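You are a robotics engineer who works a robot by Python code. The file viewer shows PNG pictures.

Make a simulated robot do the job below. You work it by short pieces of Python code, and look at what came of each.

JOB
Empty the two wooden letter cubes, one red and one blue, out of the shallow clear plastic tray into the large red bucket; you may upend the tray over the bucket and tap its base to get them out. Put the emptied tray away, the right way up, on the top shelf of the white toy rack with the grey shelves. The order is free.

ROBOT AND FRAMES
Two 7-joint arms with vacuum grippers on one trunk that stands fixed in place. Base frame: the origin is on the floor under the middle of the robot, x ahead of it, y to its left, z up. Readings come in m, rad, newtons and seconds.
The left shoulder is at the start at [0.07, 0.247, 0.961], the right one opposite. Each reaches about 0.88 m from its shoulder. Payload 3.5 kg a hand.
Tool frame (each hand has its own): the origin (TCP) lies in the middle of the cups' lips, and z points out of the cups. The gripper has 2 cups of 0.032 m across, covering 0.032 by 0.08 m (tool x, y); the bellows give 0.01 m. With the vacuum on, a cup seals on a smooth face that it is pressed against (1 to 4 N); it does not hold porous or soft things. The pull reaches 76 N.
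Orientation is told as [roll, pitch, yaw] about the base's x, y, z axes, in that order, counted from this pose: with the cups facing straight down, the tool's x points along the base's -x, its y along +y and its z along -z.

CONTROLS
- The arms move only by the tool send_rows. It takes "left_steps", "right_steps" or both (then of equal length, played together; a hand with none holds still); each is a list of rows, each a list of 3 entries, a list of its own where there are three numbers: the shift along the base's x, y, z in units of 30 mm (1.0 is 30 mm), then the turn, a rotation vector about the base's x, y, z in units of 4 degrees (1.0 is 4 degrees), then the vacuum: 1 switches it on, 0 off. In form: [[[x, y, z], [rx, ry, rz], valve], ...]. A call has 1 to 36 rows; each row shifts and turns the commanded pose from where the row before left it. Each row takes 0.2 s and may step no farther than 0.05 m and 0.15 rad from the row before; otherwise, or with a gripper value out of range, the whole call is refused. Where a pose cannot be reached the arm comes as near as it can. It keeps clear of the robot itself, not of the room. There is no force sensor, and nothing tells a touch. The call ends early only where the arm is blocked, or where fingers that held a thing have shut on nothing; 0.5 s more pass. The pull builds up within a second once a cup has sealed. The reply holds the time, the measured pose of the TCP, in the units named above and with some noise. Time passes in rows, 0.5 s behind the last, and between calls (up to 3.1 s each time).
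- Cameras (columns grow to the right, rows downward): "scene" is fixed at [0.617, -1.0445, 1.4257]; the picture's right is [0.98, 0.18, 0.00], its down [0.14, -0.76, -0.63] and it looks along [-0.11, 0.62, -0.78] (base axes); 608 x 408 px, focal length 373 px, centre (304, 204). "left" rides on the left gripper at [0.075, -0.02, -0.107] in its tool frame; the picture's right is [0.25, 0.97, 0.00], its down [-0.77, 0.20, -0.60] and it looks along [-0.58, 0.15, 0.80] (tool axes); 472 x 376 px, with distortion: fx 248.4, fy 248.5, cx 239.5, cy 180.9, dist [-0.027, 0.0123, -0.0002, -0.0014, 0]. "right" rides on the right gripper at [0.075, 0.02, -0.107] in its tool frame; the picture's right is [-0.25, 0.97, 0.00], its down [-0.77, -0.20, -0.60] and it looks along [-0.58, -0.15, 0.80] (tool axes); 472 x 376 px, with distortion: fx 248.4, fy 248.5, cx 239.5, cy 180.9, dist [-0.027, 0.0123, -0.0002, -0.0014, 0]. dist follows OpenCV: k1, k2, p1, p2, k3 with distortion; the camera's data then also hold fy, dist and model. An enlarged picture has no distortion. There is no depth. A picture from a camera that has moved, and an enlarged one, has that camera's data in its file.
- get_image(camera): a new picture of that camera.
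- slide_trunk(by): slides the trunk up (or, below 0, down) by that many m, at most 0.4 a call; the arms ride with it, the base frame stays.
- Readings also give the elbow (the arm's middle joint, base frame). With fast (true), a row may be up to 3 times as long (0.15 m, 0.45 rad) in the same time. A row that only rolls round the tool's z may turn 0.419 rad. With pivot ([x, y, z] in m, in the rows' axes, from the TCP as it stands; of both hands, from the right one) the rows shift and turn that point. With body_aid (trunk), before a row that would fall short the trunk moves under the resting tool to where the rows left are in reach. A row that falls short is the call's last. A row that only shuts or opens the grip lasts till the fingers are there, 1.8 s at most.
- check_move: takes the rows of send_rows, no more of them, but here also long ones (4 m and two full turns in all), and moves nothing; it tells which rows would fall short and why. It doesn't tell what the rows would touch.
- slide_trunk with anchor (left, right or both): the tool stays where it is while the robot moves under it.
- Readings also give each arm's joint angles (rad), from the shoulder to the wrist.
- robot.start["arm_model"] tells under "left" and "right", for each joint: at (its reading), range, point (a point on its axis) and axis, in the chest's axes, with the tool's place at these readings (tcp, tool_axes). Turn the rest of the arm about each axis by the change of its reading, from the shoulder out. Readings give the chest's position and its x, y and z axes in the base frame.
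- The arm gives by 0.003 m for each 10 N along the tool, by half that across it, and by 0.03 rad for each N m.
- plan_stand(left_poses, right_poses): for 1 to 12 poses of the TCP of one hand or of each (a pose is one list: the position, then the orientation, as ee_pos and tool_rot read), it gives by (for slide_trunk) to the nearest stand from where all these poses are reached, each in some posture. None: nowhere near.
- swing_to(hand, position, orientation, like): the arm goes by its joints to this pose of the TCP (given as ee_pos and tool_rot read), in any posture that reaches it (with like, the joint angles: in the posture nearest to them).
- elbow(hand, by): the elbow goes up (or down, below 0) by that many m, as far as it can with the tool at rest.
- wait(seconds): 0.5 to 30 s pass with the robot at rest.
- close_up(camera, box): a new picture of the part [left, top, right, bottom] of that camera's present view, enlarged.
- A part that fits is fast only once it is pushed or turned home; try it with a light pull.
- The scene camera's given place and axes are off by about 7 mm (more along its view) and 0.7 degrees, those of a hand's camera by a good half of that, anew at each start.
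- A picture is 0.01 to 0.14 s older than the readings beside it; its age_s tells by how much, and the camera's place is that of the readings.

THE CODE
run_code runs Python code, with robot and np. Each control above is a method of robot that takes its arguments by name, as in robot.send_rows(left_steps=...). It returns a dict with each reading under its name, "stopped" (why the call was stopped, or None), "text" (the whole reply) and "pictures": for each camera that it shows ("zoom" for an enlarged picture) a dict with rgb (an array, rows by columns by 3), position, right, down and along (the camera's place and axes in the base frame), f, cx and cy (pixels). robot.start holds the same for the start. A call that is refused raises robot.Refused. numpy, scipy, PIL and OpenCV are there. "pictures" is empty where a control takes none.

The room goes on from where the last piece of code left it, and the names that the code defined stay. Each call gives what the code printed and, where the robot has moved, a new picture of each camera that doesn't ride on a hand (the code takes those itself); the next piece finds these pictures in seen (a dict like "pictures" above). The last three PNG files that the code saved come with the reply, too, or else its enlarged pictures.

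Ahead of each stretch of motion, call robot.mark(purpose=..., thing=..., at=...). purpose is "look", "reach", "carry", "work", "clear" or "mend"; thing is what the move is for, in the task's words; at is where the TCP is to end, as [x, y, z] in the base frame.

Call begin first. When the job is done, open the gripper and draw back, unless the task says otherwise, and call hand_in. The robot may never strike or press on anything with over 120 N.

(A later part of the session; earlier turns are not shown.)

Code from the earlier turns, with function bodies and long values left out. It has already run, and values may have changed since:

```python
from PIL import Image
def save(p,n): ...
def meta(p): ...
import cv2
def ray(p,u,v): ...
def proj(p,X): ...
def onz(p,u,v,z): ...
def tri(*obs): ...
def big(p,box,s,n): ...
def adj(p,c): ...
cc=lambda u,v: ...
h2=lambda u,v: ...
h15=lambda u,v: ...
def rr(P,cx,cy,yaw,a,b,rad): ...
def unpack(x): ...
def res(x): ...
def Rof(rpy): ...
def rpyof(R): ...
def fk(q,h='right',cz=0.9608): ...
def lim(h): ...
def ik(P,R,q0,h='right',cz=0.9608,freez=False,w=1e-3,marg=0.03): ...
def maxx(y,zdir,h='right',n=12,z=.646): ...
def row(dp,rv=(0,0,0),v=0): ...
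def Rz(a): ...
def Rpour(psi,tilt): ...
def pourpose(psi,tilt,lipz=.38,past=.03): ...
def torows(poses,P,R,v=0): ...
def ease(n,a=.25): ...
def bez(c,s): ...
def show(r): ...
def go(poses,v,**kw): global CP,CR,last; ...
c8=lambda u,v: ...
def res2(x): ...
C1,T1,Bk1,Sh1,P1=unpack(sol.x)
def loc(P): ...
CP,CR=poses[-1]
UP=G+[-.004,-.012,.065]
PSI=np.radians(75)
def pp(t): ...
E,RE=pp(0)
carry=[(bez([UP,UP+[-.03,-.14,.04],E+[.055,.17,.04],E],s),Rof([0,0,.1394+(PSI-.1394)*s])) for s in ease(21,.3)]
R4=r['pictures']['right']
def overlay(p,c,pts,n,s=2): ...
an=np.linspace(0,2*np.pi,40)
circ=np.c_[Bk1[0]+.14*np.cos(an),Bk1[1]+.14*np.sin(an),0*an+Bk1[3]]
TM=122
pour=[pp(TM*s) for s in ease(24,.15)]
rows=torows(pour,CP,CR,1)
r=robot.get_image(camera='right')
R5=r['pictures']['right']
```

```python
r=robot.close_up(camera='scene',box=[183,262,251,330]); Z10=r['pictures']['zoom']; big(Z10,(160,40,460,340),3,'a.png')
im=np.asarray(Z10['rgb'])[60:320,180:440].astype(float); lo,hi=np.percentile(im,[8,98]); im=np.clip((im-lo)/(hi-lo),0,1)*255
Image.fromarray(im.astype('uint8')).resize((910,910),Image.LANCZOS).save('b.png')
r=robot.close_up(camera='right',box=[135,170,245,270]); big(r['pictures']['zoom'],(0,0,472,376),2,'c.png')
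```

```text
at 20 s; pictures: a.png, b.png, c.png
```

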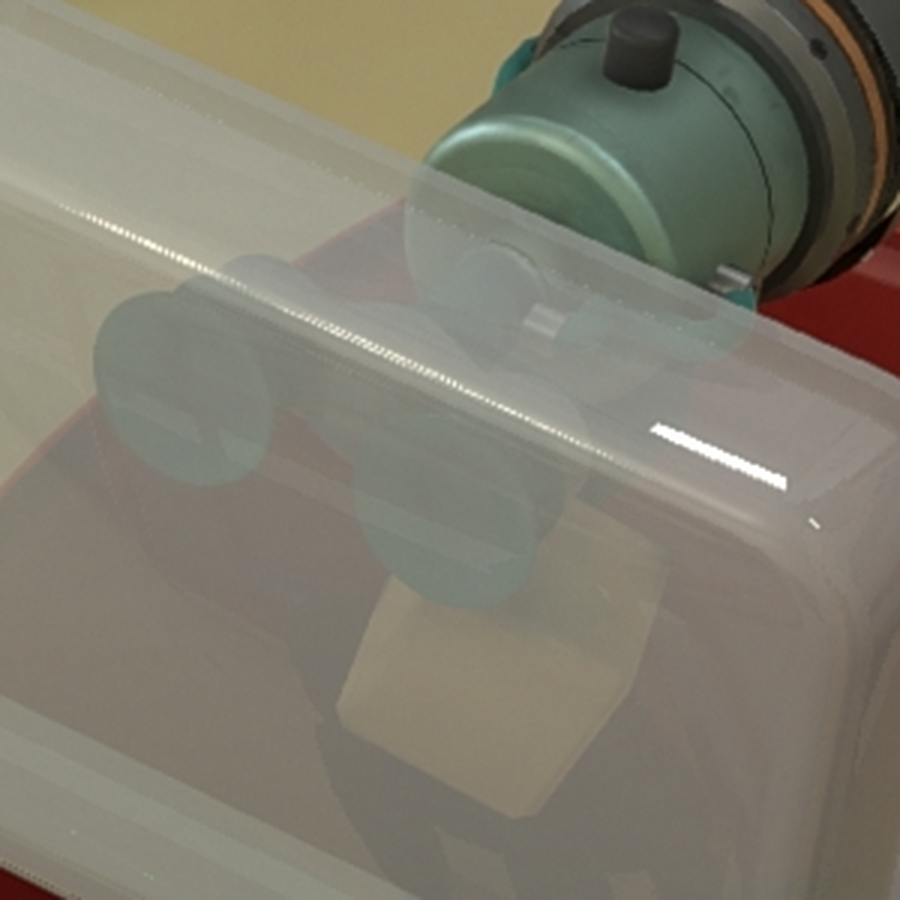

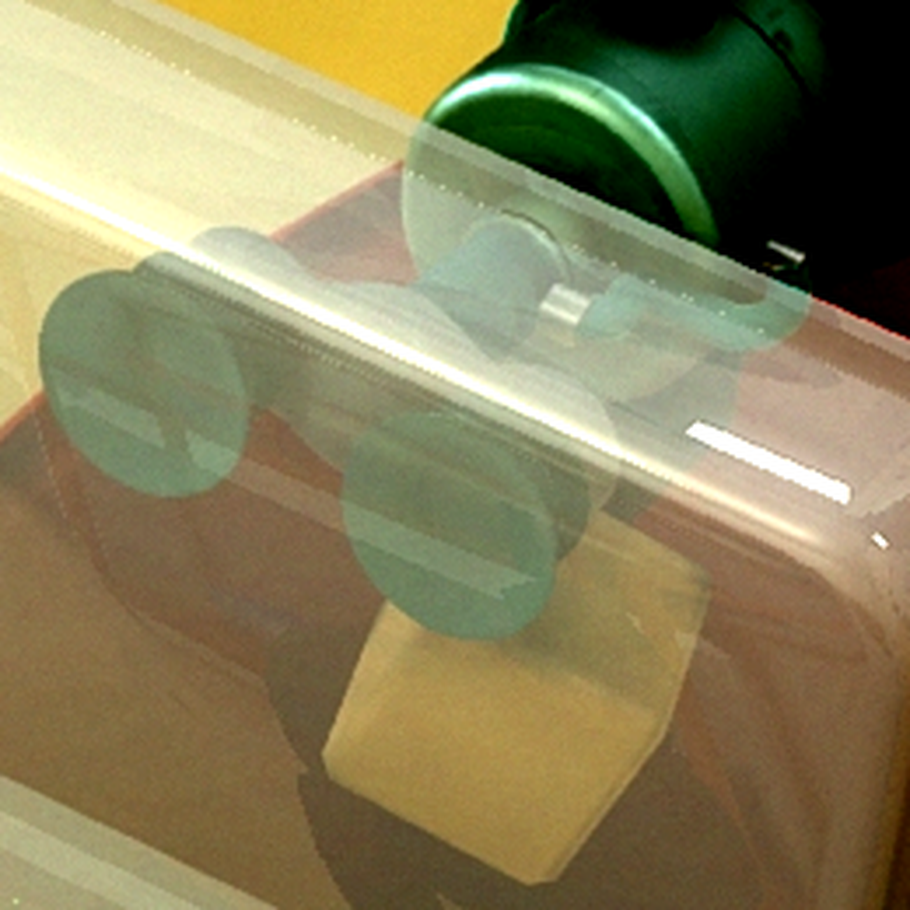

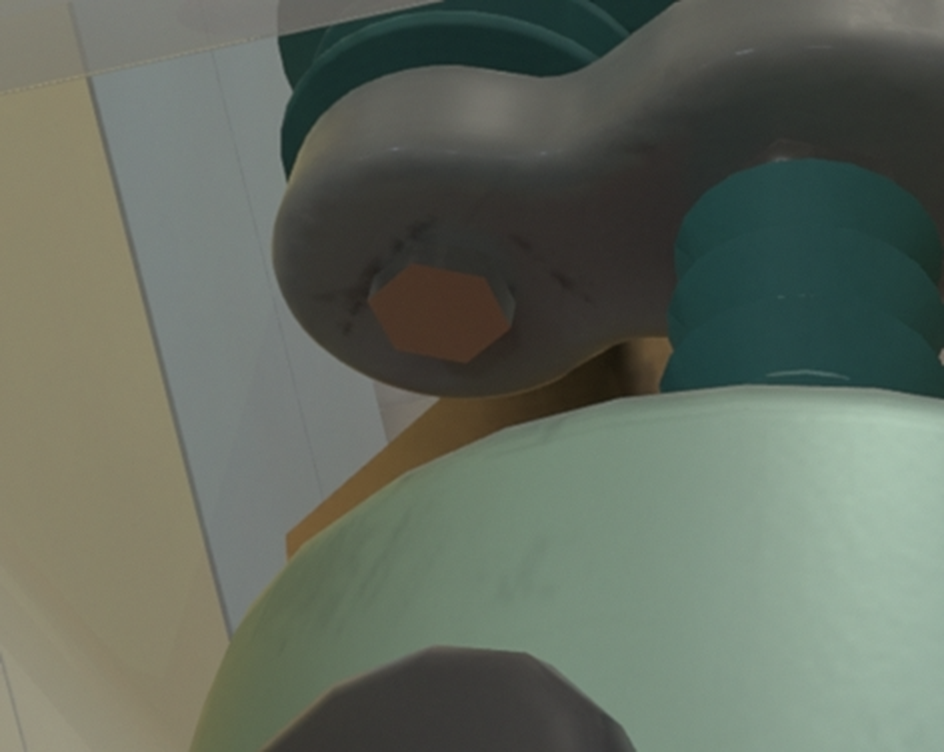

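```python
last=robot.wait(seconds=1.0); show(last)
def look():
    r=robot.close_up(camera='scene',box=[160,250,290,385]); big(r['pictures']['zoom'],(80,0,528,408),2,'a.png')
    r=robot.close_up(camera='right',box=[135,170,245,270]); big(r['pictures']['zoom'],(0,0,472,376),2,'c.png')
look()
r=robot.close_up(camera='scene',box=[183,262,251,330]); Z11=r['pictures']['zoom']; big(Z11,(160,40,460,340),3,'b.png')
```

```text
{'stopped': None, 'time_s': 20.6, 'right_ee_pos': [0.2806, -0.6521, 0.4657], 'right_tool_rot': [-3.138, 1.012, -1.826], 'right_joint angles': [0.688, -0.028, -0.953, 1.114, 1.182, -0.862, -1.349], 'right_elbow': [0.2825, -0.2598, 0.543], 'chest position': [-0.0003, -0.0005, 0.8308]}
at 21 s; pictures: scene, a.png, c.png, b.png
```

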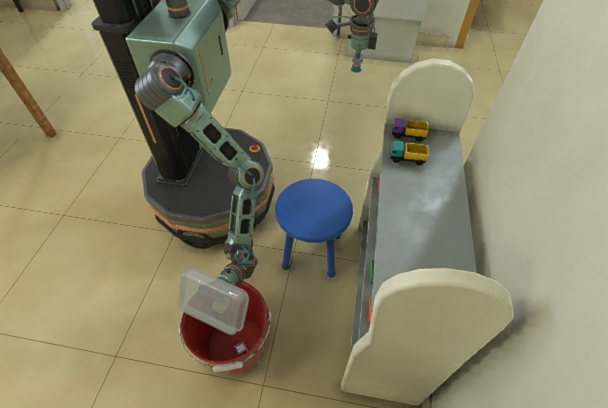

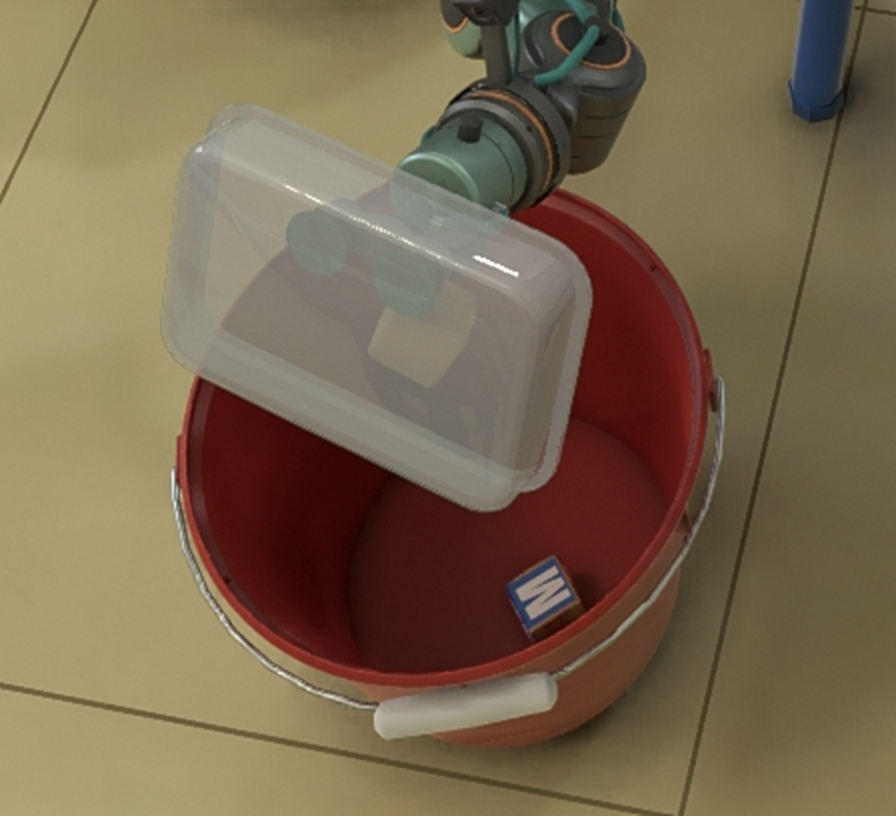

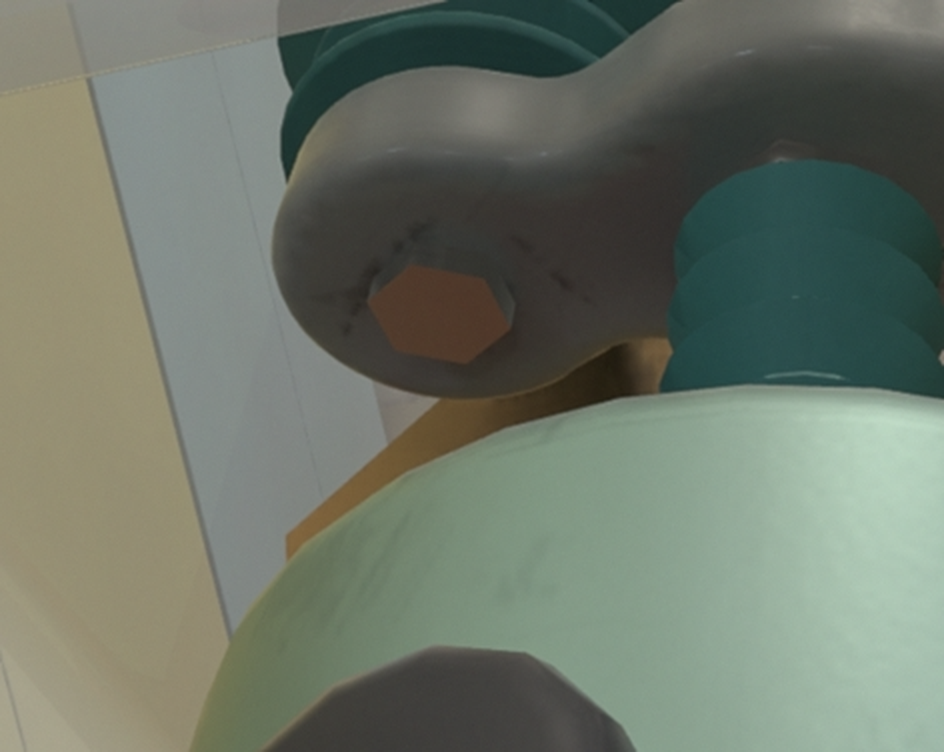

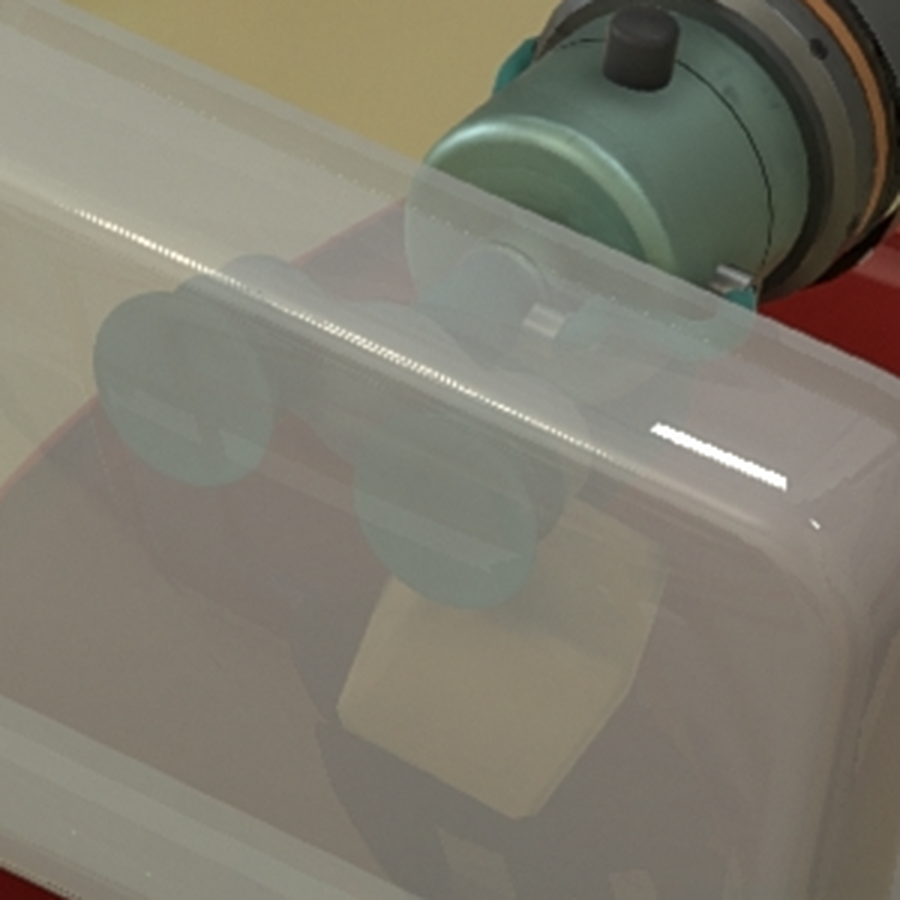

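```python
B0=CP.copy()
shake=[(B0+[0,0,z],CR) for z in (.11,.11,0,.11,0,0)]
print(robot.check_move(right_steps=torows(shake,CP,CR,1))['text'])
robot.mark(purpose='work',thing='shake the red letter cube out of the tray into the bucket',at=[float(a) for a in B0])
go(shake,1,fast=True)
look()
```

```text
every row is in reach
time_s: 22.6
left_ee_pos: [0.5896, -0.0155, 0.8175]
left_tool_rot: [0.002, 0.001, 0.0]
left_joint angles: [2.456, -0.267, 0.522, 1.152, 0.443, -1.243, 0.143]
left_elbow: [0.3043, 0.1349, 1.0781]
right_ee_pos: [0.2824, -0.6536, 0.4717]
right_tool_rot: [-3.138, 1.012, -1.826]
right_joint angles: [0.681, -0.065, -1.03, 1.175, 1.054, -0.897, -1.262]
right_elbow: [0.2811, -0.25, 0.5434]
right joints allow a turn about the tool's z of: [4.538, -3.316]
trunk travel left (down, up): [-0.327, 0.513]
chest position: [0.0013, -0.0002, 0.8321]
chest axes: [[1.0, 0.0, -0.0004], [0.0, 1.0, 0.0007], [0.0004, -0.0007, 1.0]]
at 23 s; pictures: scene, a.png, c.png
```

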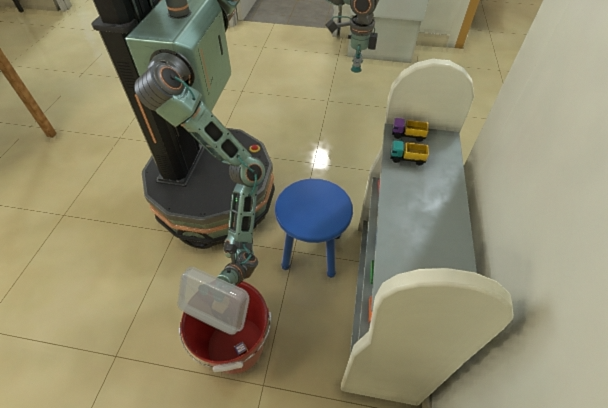

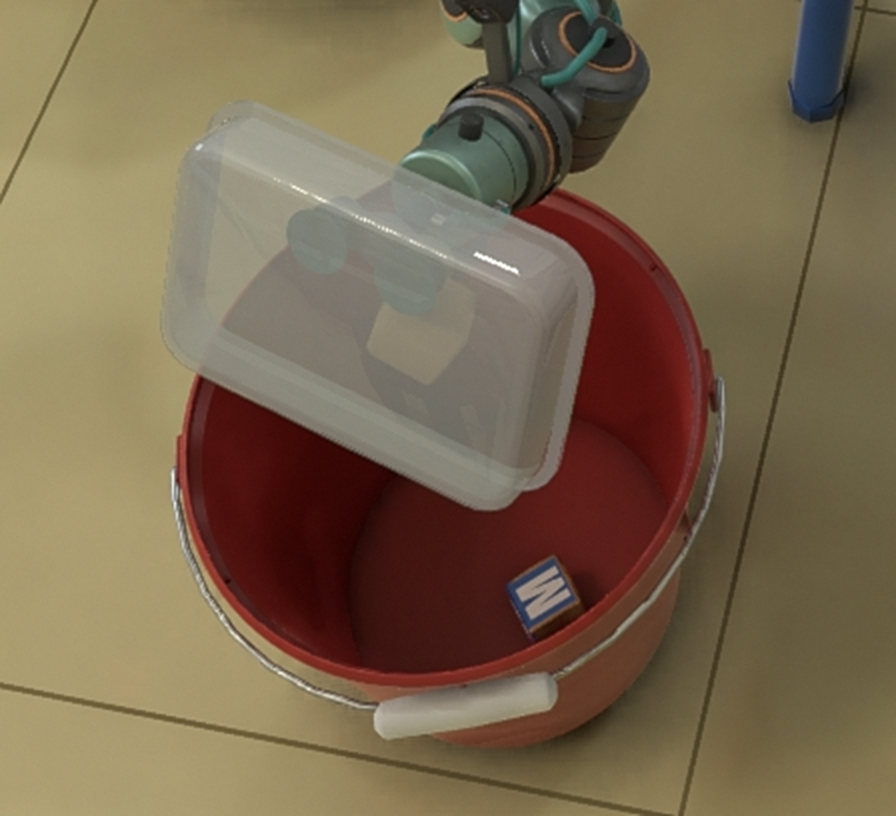

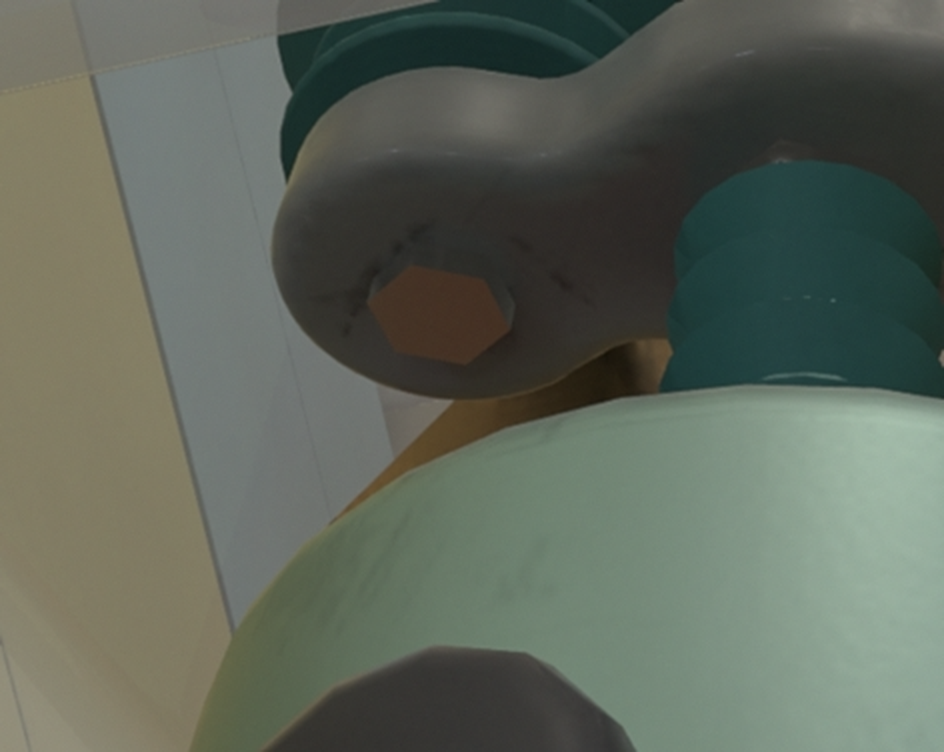

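```python
SD=np.array([.4875,-.2285,.323])
robot.mark(purpose='mend',thing='tray with the red letter cube clinging to a cup',at=[float(a) for a in SD])
def lippose(t,lipz,past,side=0.):
    P,R=pourpose(PSI,np.radians(t),lipz,past); return P+R@[0,side,0],R
back=[lippose(TM*(1-s),.3686+.05*s,.0393-.06*s**2) for s in ease(18,.15)]
E2=back[-1][0]; print(E2)
H=SD+[0,0,.012]
ret=[(bez([E2,E2+[.07,.15,.01],H+[0,0,.10],H],s),RE) for s in ease(17,.22)]+[(SD,RE)]
rows=torows(back+ret,CP,CR,1); print(len(rows),max(np.linalg.norm(r[0])*.03 for r in rows),max(np.linalg.norm(r[1])*4 for r in rows))
print(np.array([p for p,_ in ret]))
print(robot.check_move(right_steps=rows)['text'])
```

```text
[ 0.2634 -0.7172  0.3886]
36 0.05334957960116613 7.904130429492776
[[ 0.265  -0.7136  0.3888]
 [ 0.2716 -0.6995  0.3898]
 [ 0.285  -0.6707  0.392 ]
 [ 0.304  -0.6295  0.395 ]
 [ 0.325  -0.5838  0.3981]
 [ 0.3469 -0.5361  0.4008]
 [ 0.3692 -0.4877  0.4027]
 [ 0.3911 -0.4397  0.4033]
 [ 0.4122 -0.3937  0.4023]
 [ 0.4318 -0.3507  0.3993]
 [ 0.4493 -0.3122  0.3939]
 [ 0.4643 -0.2795  0.3856]
 [ 0.476  -0.2538  0.3741]
 [ 0.4837 -0.2368  0.3594]
 [ 0.4869 -0.2299  0.3456]
 [ 0.4875 -0.2286  0.3373]
 [ 0.4875 -0.2285  0.335 ]
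 [ 0.4875 -0.2285  0.323 ]]
every row is in reach
at 23 s; pictures: scene
```

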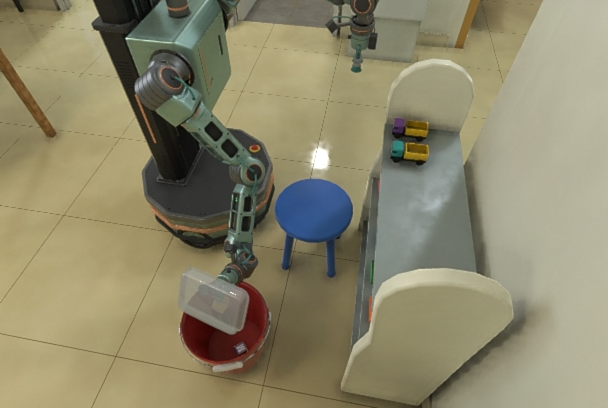

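```python
go(back,1)
r=robot.close_up(camera='scene',box=[140,240,310,390]); big(r['pictures']['zoom'],(0,0,608,408),1.5,'a.png')
r=robot.get_image(camera='right'); big(r['pictures']['right'],(0,0,472,376),2,'b.png')
```

```text
time_s: 26.5
left_ee_pos: [0.5893, -0.0151, 0.8179]
left_tool_rot: [0.001, 0.001, 0.0]
left_joint angles: [2.457, -0.267, 0.522, 1.152, 0.443, -1.244, 0.143]
left_elbow: [0.3043, 0.1349, 1.0781]
right_ee_pos: [0.2613, -0.7183, 0.3871]
right_tool_rot: [-0.003, 0.0, 1.302]
right_joint angles: [1.63, 0.81, -0.808, 1.326, -0.787, -0.216, -1.941]
right_elbow: [0.2978, -0.5209, 0.8246]
right joints allow a turn about the tool's z of: [5.934, -1.571]
trunk travel left (down, up): [-0.327, 0.513]
chest position: [0.001, 0.0003, 0.8321]
chest axes: [[1.0, 0.0, 0.0], [0.0, 1.0, 0.0], [0.0, 0.0, 1.0]]
at 26 s; pictures: scene, a.png, b.png
```

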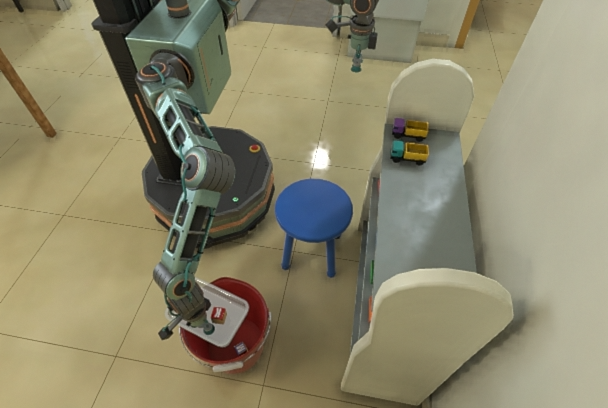

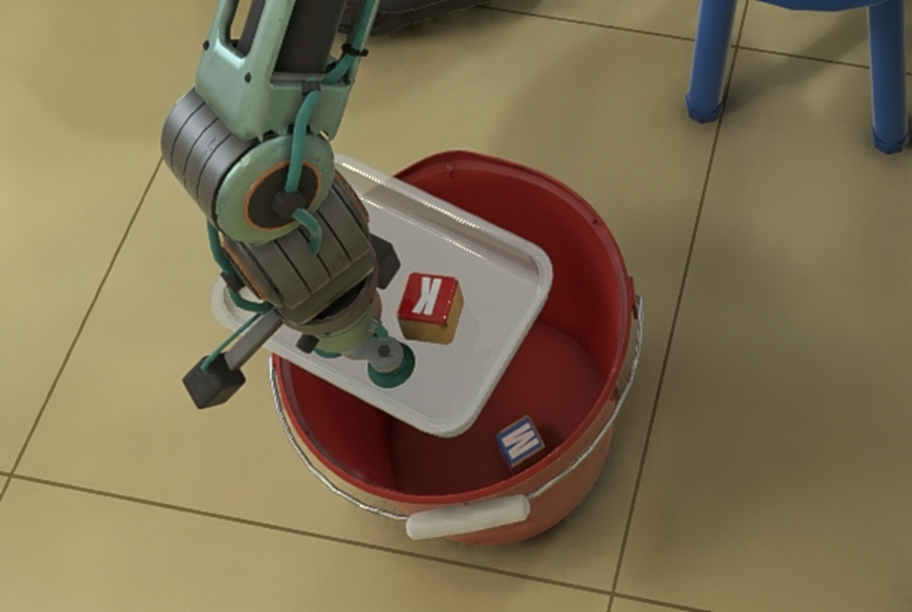

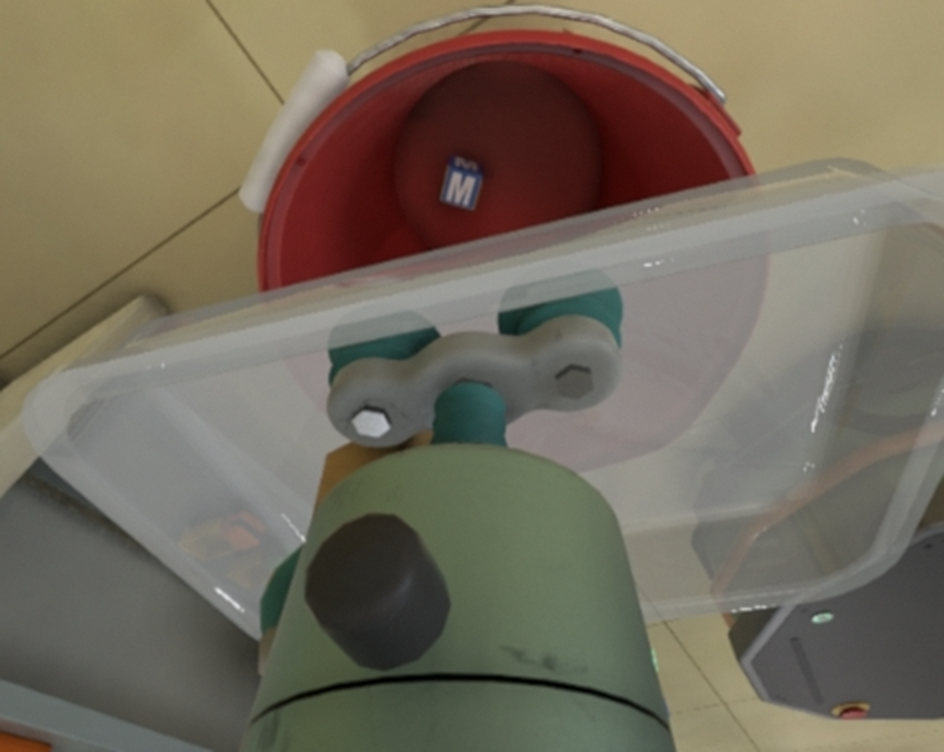

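```python
H=SD+[0,0,.003]
ret=[(bez([E2,E2+[.08,.18,.01],H+[0,0,.10],H],s),RE) for s in ease(19,.22)]+[(SD,RE)]
rows=torows(ret,CP,CR,1)+[row([0,0,0],v=1),row([0,0,0],v=0),row([0,0,0],v=0)]
print(len(rows),max(np.linalg.norm(r[0])*.03 for r in rows))
robot.mark(purpose='mend',thing='tray with the red letter cube clinging to a cup',at=[float(a) for a in SD])
last=robot.send_rows(right_steps=rows); show(last); CP,CR=ret[-1]
r=robot.close_up(camera='scene',box=[275,165,360,245]); Z12=r['pictures']['zoom']; big(Z12,(80,0,528,408),2,'a.png')
r=robot.get_image(camera='right'); R6=r['pictures']['right']; big(R6,(0,0,472,376),2,'b.png')
```

```text
23 0.04781166067992955
{'stopped': None, 'time_s': 31.3, 'right_ee_pos': [0.4862, -0.2306, 0.3226], 'right_tool_rot': [-0.003, 0.0, 1.302], 'right_joint angles': [1.679, -0.185, -0.194, 1.606, -0.213, -0.072, -1.124], 'right_elbow': [0.424, -0.1868, 0.8385], "right joints allow a turn about the tool's z of": [4.887, -2.094], 'chest position': [0.0001, -0.0001, 0.8306]}
at 31 s; pictures: scene, a.png, b.png
```

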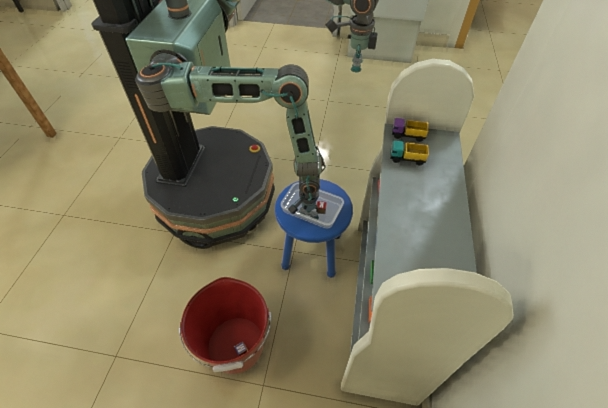

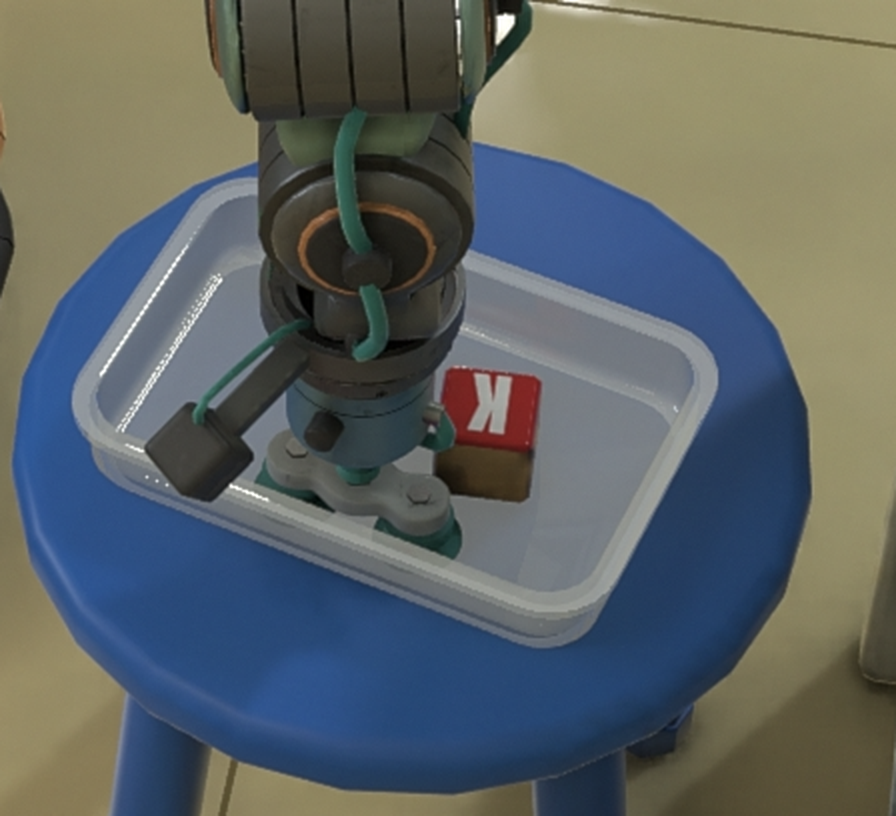

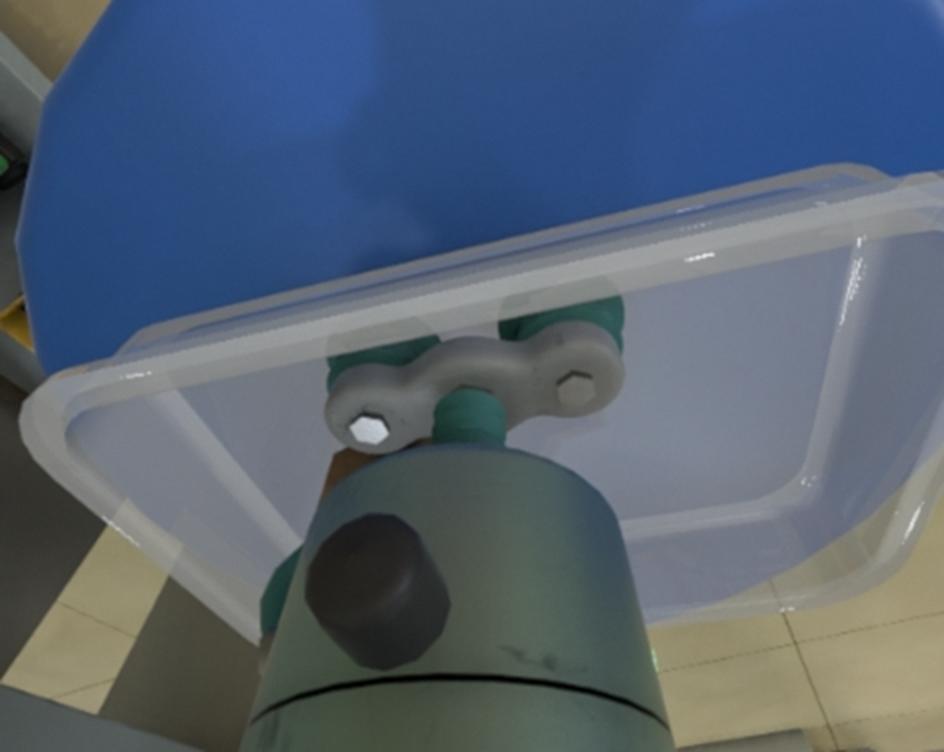

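```python
V0=.038
ty=RE[:,1]; G2=SD+ty*V0
robot.mark(purpose='mend',thing='grip the tray anew, clear of the red letter cube',at=[float(a) for a in G2])
hop=[(SD+ty*a+[0,0,z],RE) for a,z in [(0,.007),(.004,.016),(.020,.019),(.035,.015),(V0,.006),(V0,0)]]
go(hop,0)
r=robot.close_up(camera='scene',box=[275,165,360,245]); Z13=r['pictures']['zoom']; big(Z13,(80,0,528,408),2,'a.png')
r=robot.get_image(camera='right'); R7=r['pictures']['right']; big(R7,(0,0,472,376),2,'b.png')
```

```text
time_s: 32.9
left_ee_pos: [0.5894, -0.0151, 0.8178]
left_tool_rot: [0.001, 0.001, 0.0]
left_joint angles: [2.456, -0.267, 0.522, 1.154, 0.443, -1.241, 0.143]
left_elbow: [0.305, 0.1393, 1.0812]
right_ee_pos: [0.4498, -0.2199, 0.3225]
right_tool_rot: [-0.003, 0.0, 1.302]
right_joint angles: [1.693, -0.178, -0.122, 1.721, -0.143, 0.03, -1.145]
right_elbow: [0.4227, -0.1846, 0.8445]
right joints allow a turn about the tool's z of: [4.712, -1.92]
trunk travel left (down, up): [-0.327, 0.513]
chest position: [-0.0004, -0.0005, 0.8316]
chest axes: [[1.0, 0.0, -0.0001], [0.0, 1.0, 0.0], [0.0001, 0.0, 1.0]]
at 33 s; pictures: scene, a.png, b.png
```

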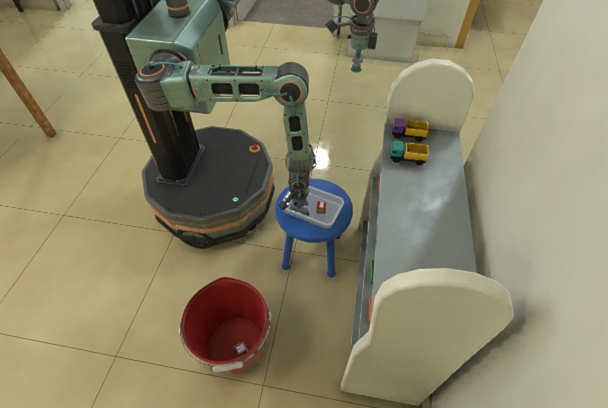

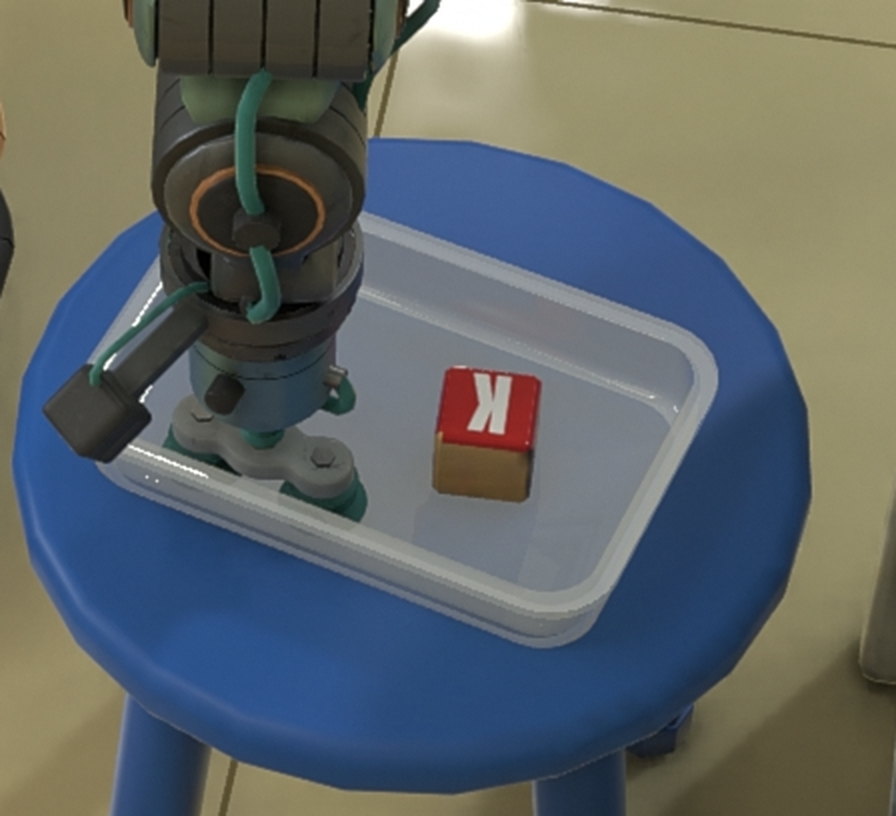

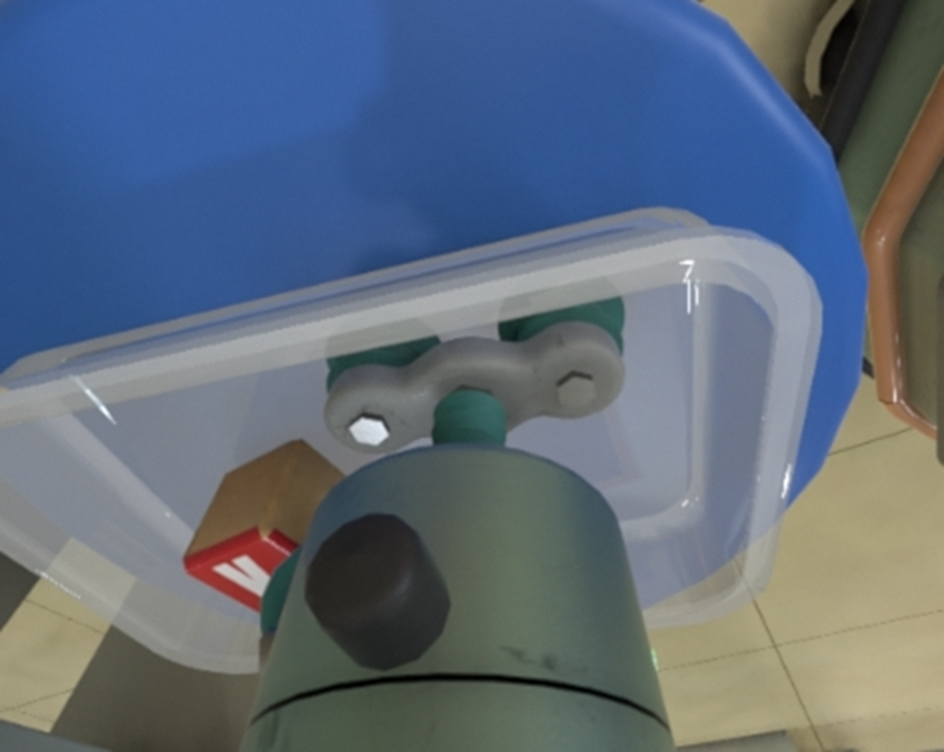

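```python
SIDE=.06
def pp2(t):
    P,R=pp(t); return P+R@[0,SIDE,0],R
E3=pp2(0)[0]; UP2=G2+[-.006,-.012,.06]
print(E3, robot.check_move(right_steps=torows([(UP2,RE),(E3,RE)]+[pp2(t) for t in range(10,136,5)],CP,CR,1))['text'])
robot.mark(purpose='carry',thing='shallow clear plastic tray with the red letter cube',at=[float(a) for a in E3])
poses=[(G2,RE)]*4+[(bez([G2,G2+[0,0,.04],UP2],s),RE) for s in (.06,.22,.5,.8,1)]
go(poses,1)
r=robot.close_up(camera='scene',box=[265,155,360,245]); big(r['pictures']['zoom'],(80,0,528,408),2,'a.png')
r=robot.get_image(camera='right'); R8=r['pictures']['right']; big(R8,(0,0,472,376),2,'b.png')
```

```text
[ 0.2001 -0.7216  0.355 ] every row is in reach
time_s: 35.5
left_ee_pos: [0.5893, -0.0151, 0.8177]
left_tool_rot: [0.001, 0.001, -0.001]
left_joint angles: [2.456, -0.267, 0.522, 1.154, 0.443, -1.243, 0.143]
left_elbow: [0.305, 0.1393, 1.0812]
right_ee_pos: [0.4422, -0.2314, 0.3809]
right_tool_rot: [0.001, 0.001, 1.303]
right_joint angles: [1.855, -0.173, -0.133, 1.89, -0.176, 0.031, -1.18]
right_elbow: [0.419, -0.1899, 0.9012]
right joints allow a turn about the tool's z of: [4.538, -1.92]
trunk travel left (down, up): [-0.327, 0.513]
chest position: [-0.0004, -0.0005, 0.8315]
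chest axes: [[1.0, 0.0, -0.0001], [0.0, 1.0, 0.0], [0.0001, 0.0, 1.0]]
at 36 s; pictures: scene, a.png, b.png
```

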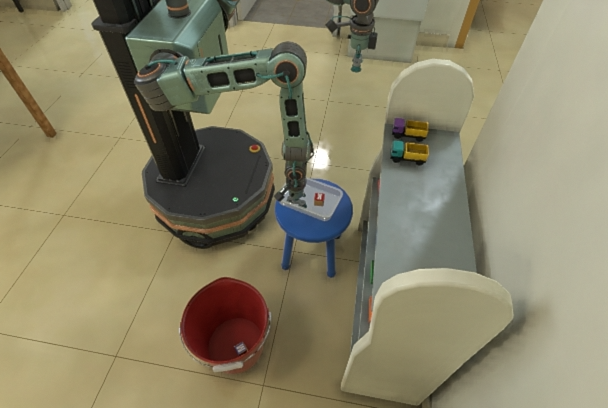

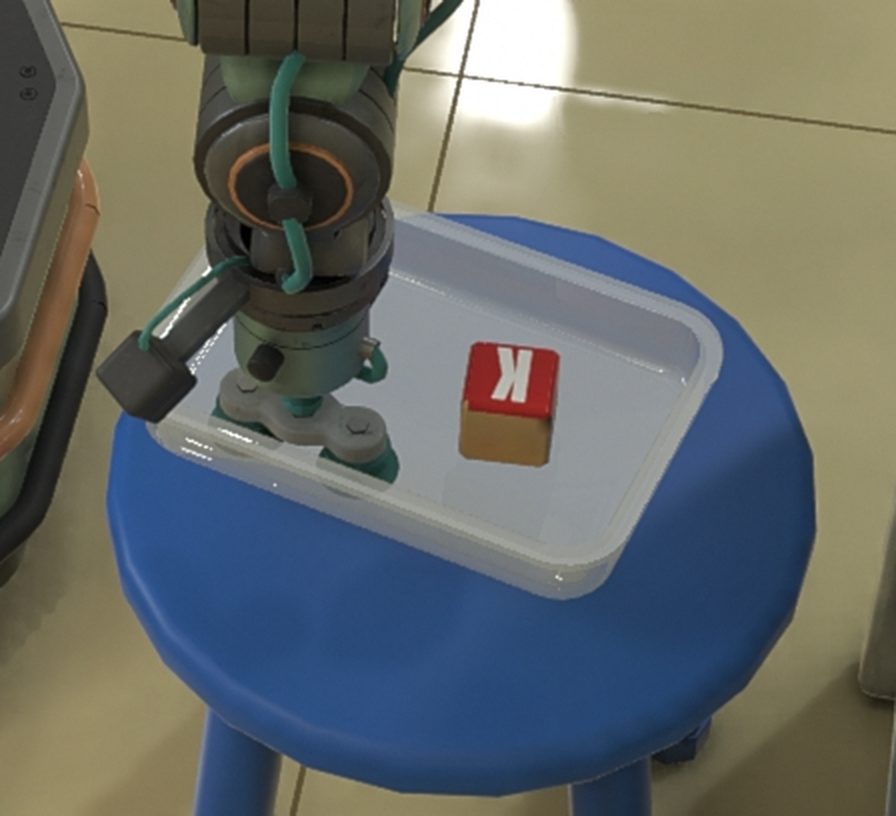

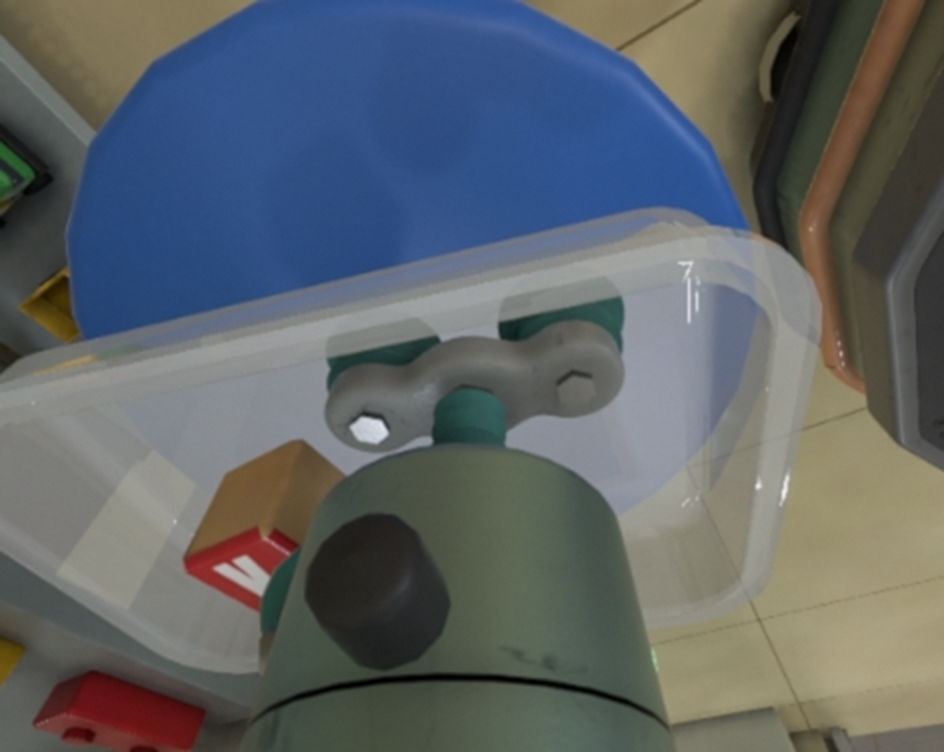

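```python
carry=[(bez([UP2,UP2+[-.05,-.14,.025],E3+[.08,.15,.03],E3],s),RE) for s in ease(18,.28)]
print(max(np.linalg.norm(r[0])*.03 for r in torows(carry,CP,CR,1)))
go(carry,1)
assert last['stopped'] is None
pour=[pp2(TM*s) for s in ease(23,.15)]
chk=robot.check_move(right_steps=torows(pour,CP,CR,1))['text']; print(chk)
assert 'every row' in chk
robot.mark(purpose='work',thing='upend the tray over the large red bucket',at=[float(a) for a in pour[-1][0]])
go(pour+[pour[-1]],1)
r=robot.close_up(camera='scene',box=[140,240,300,390]); big(r['pictures']['zoom'],(50,0,558,408),2,'a.png')
r=robot.get_image(camera='right'); big(r['pictures']['right'],(0,0,472,376),2,'b.png')
```

```text
0.04460783084127649
time_s: 39.5
left_ee_pos: [0.5893, -0.0149, 0.8178]
left_tool_rot: [0.001, 0.001, 0.0]
left_joint angles: [2.456, -0.267, 0.522, 1.154, 0.443, -1.243, 0.143]
left_elbow: [0.305, 0.1393, 1.0812]
right_ee_pos: [0.1991, -0.7223, 0.3556]
right_tool_rot: [0.002, 0.002, 1.303]
right_joint angles: [1.553, 0.942, -0.696, 1.326, -0.723, -0.175, -2.084]
right_elbow: [0.2615, -0.5474, 0.806]
right joints allow a turn about the tool's z of: [5.934, -1.396]
trunk travel left (down, up): [-0.327, 0.513]
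chest position: [-0.0004, -0.0004, 0.8316]
chest axes: [[1.0, 0.0, -0.0001], [0.0, 1.0, -0.0001], [0.0001, 0.0001, 1.0]]
every row is in reach
time_s: 44.6
left_ee_pos: [0.5894, -0.0153, 0.8176]
left_tool_rot: [0.001, 0.001, 0.0]
left_joint angles: [2.456, -0.267, 0.522, 1.154, 0.443, -1.241, 0.143]
left_elbow: [0.305, 0.1393, 1.0812]
right_ee_pos: [0.223, -0.6382, 0.4662]
right_tool_rot: [-3.136, 1.01, -1.824]
right_joint angles: [0.71, -0.047, -0.777, 1.281, 1.236, -0.747, -1.197]
right_elbow: [0.2864, -0.2529, 0.5446]
right joints allow a turn about the tool's z of: [4.189, -2.269]
trunk travel left (down, up): [-0.327, 0.513]
chest position: [-0.0003, -0.0007, 0.8318]
chest axes: [[1.0, 0.0, -0.0002], [0.0, 1.0, 0.0002], [0.0002, -0.0002, 1.0]]
at 45 s; pictures: scene, a.png, b.png
```

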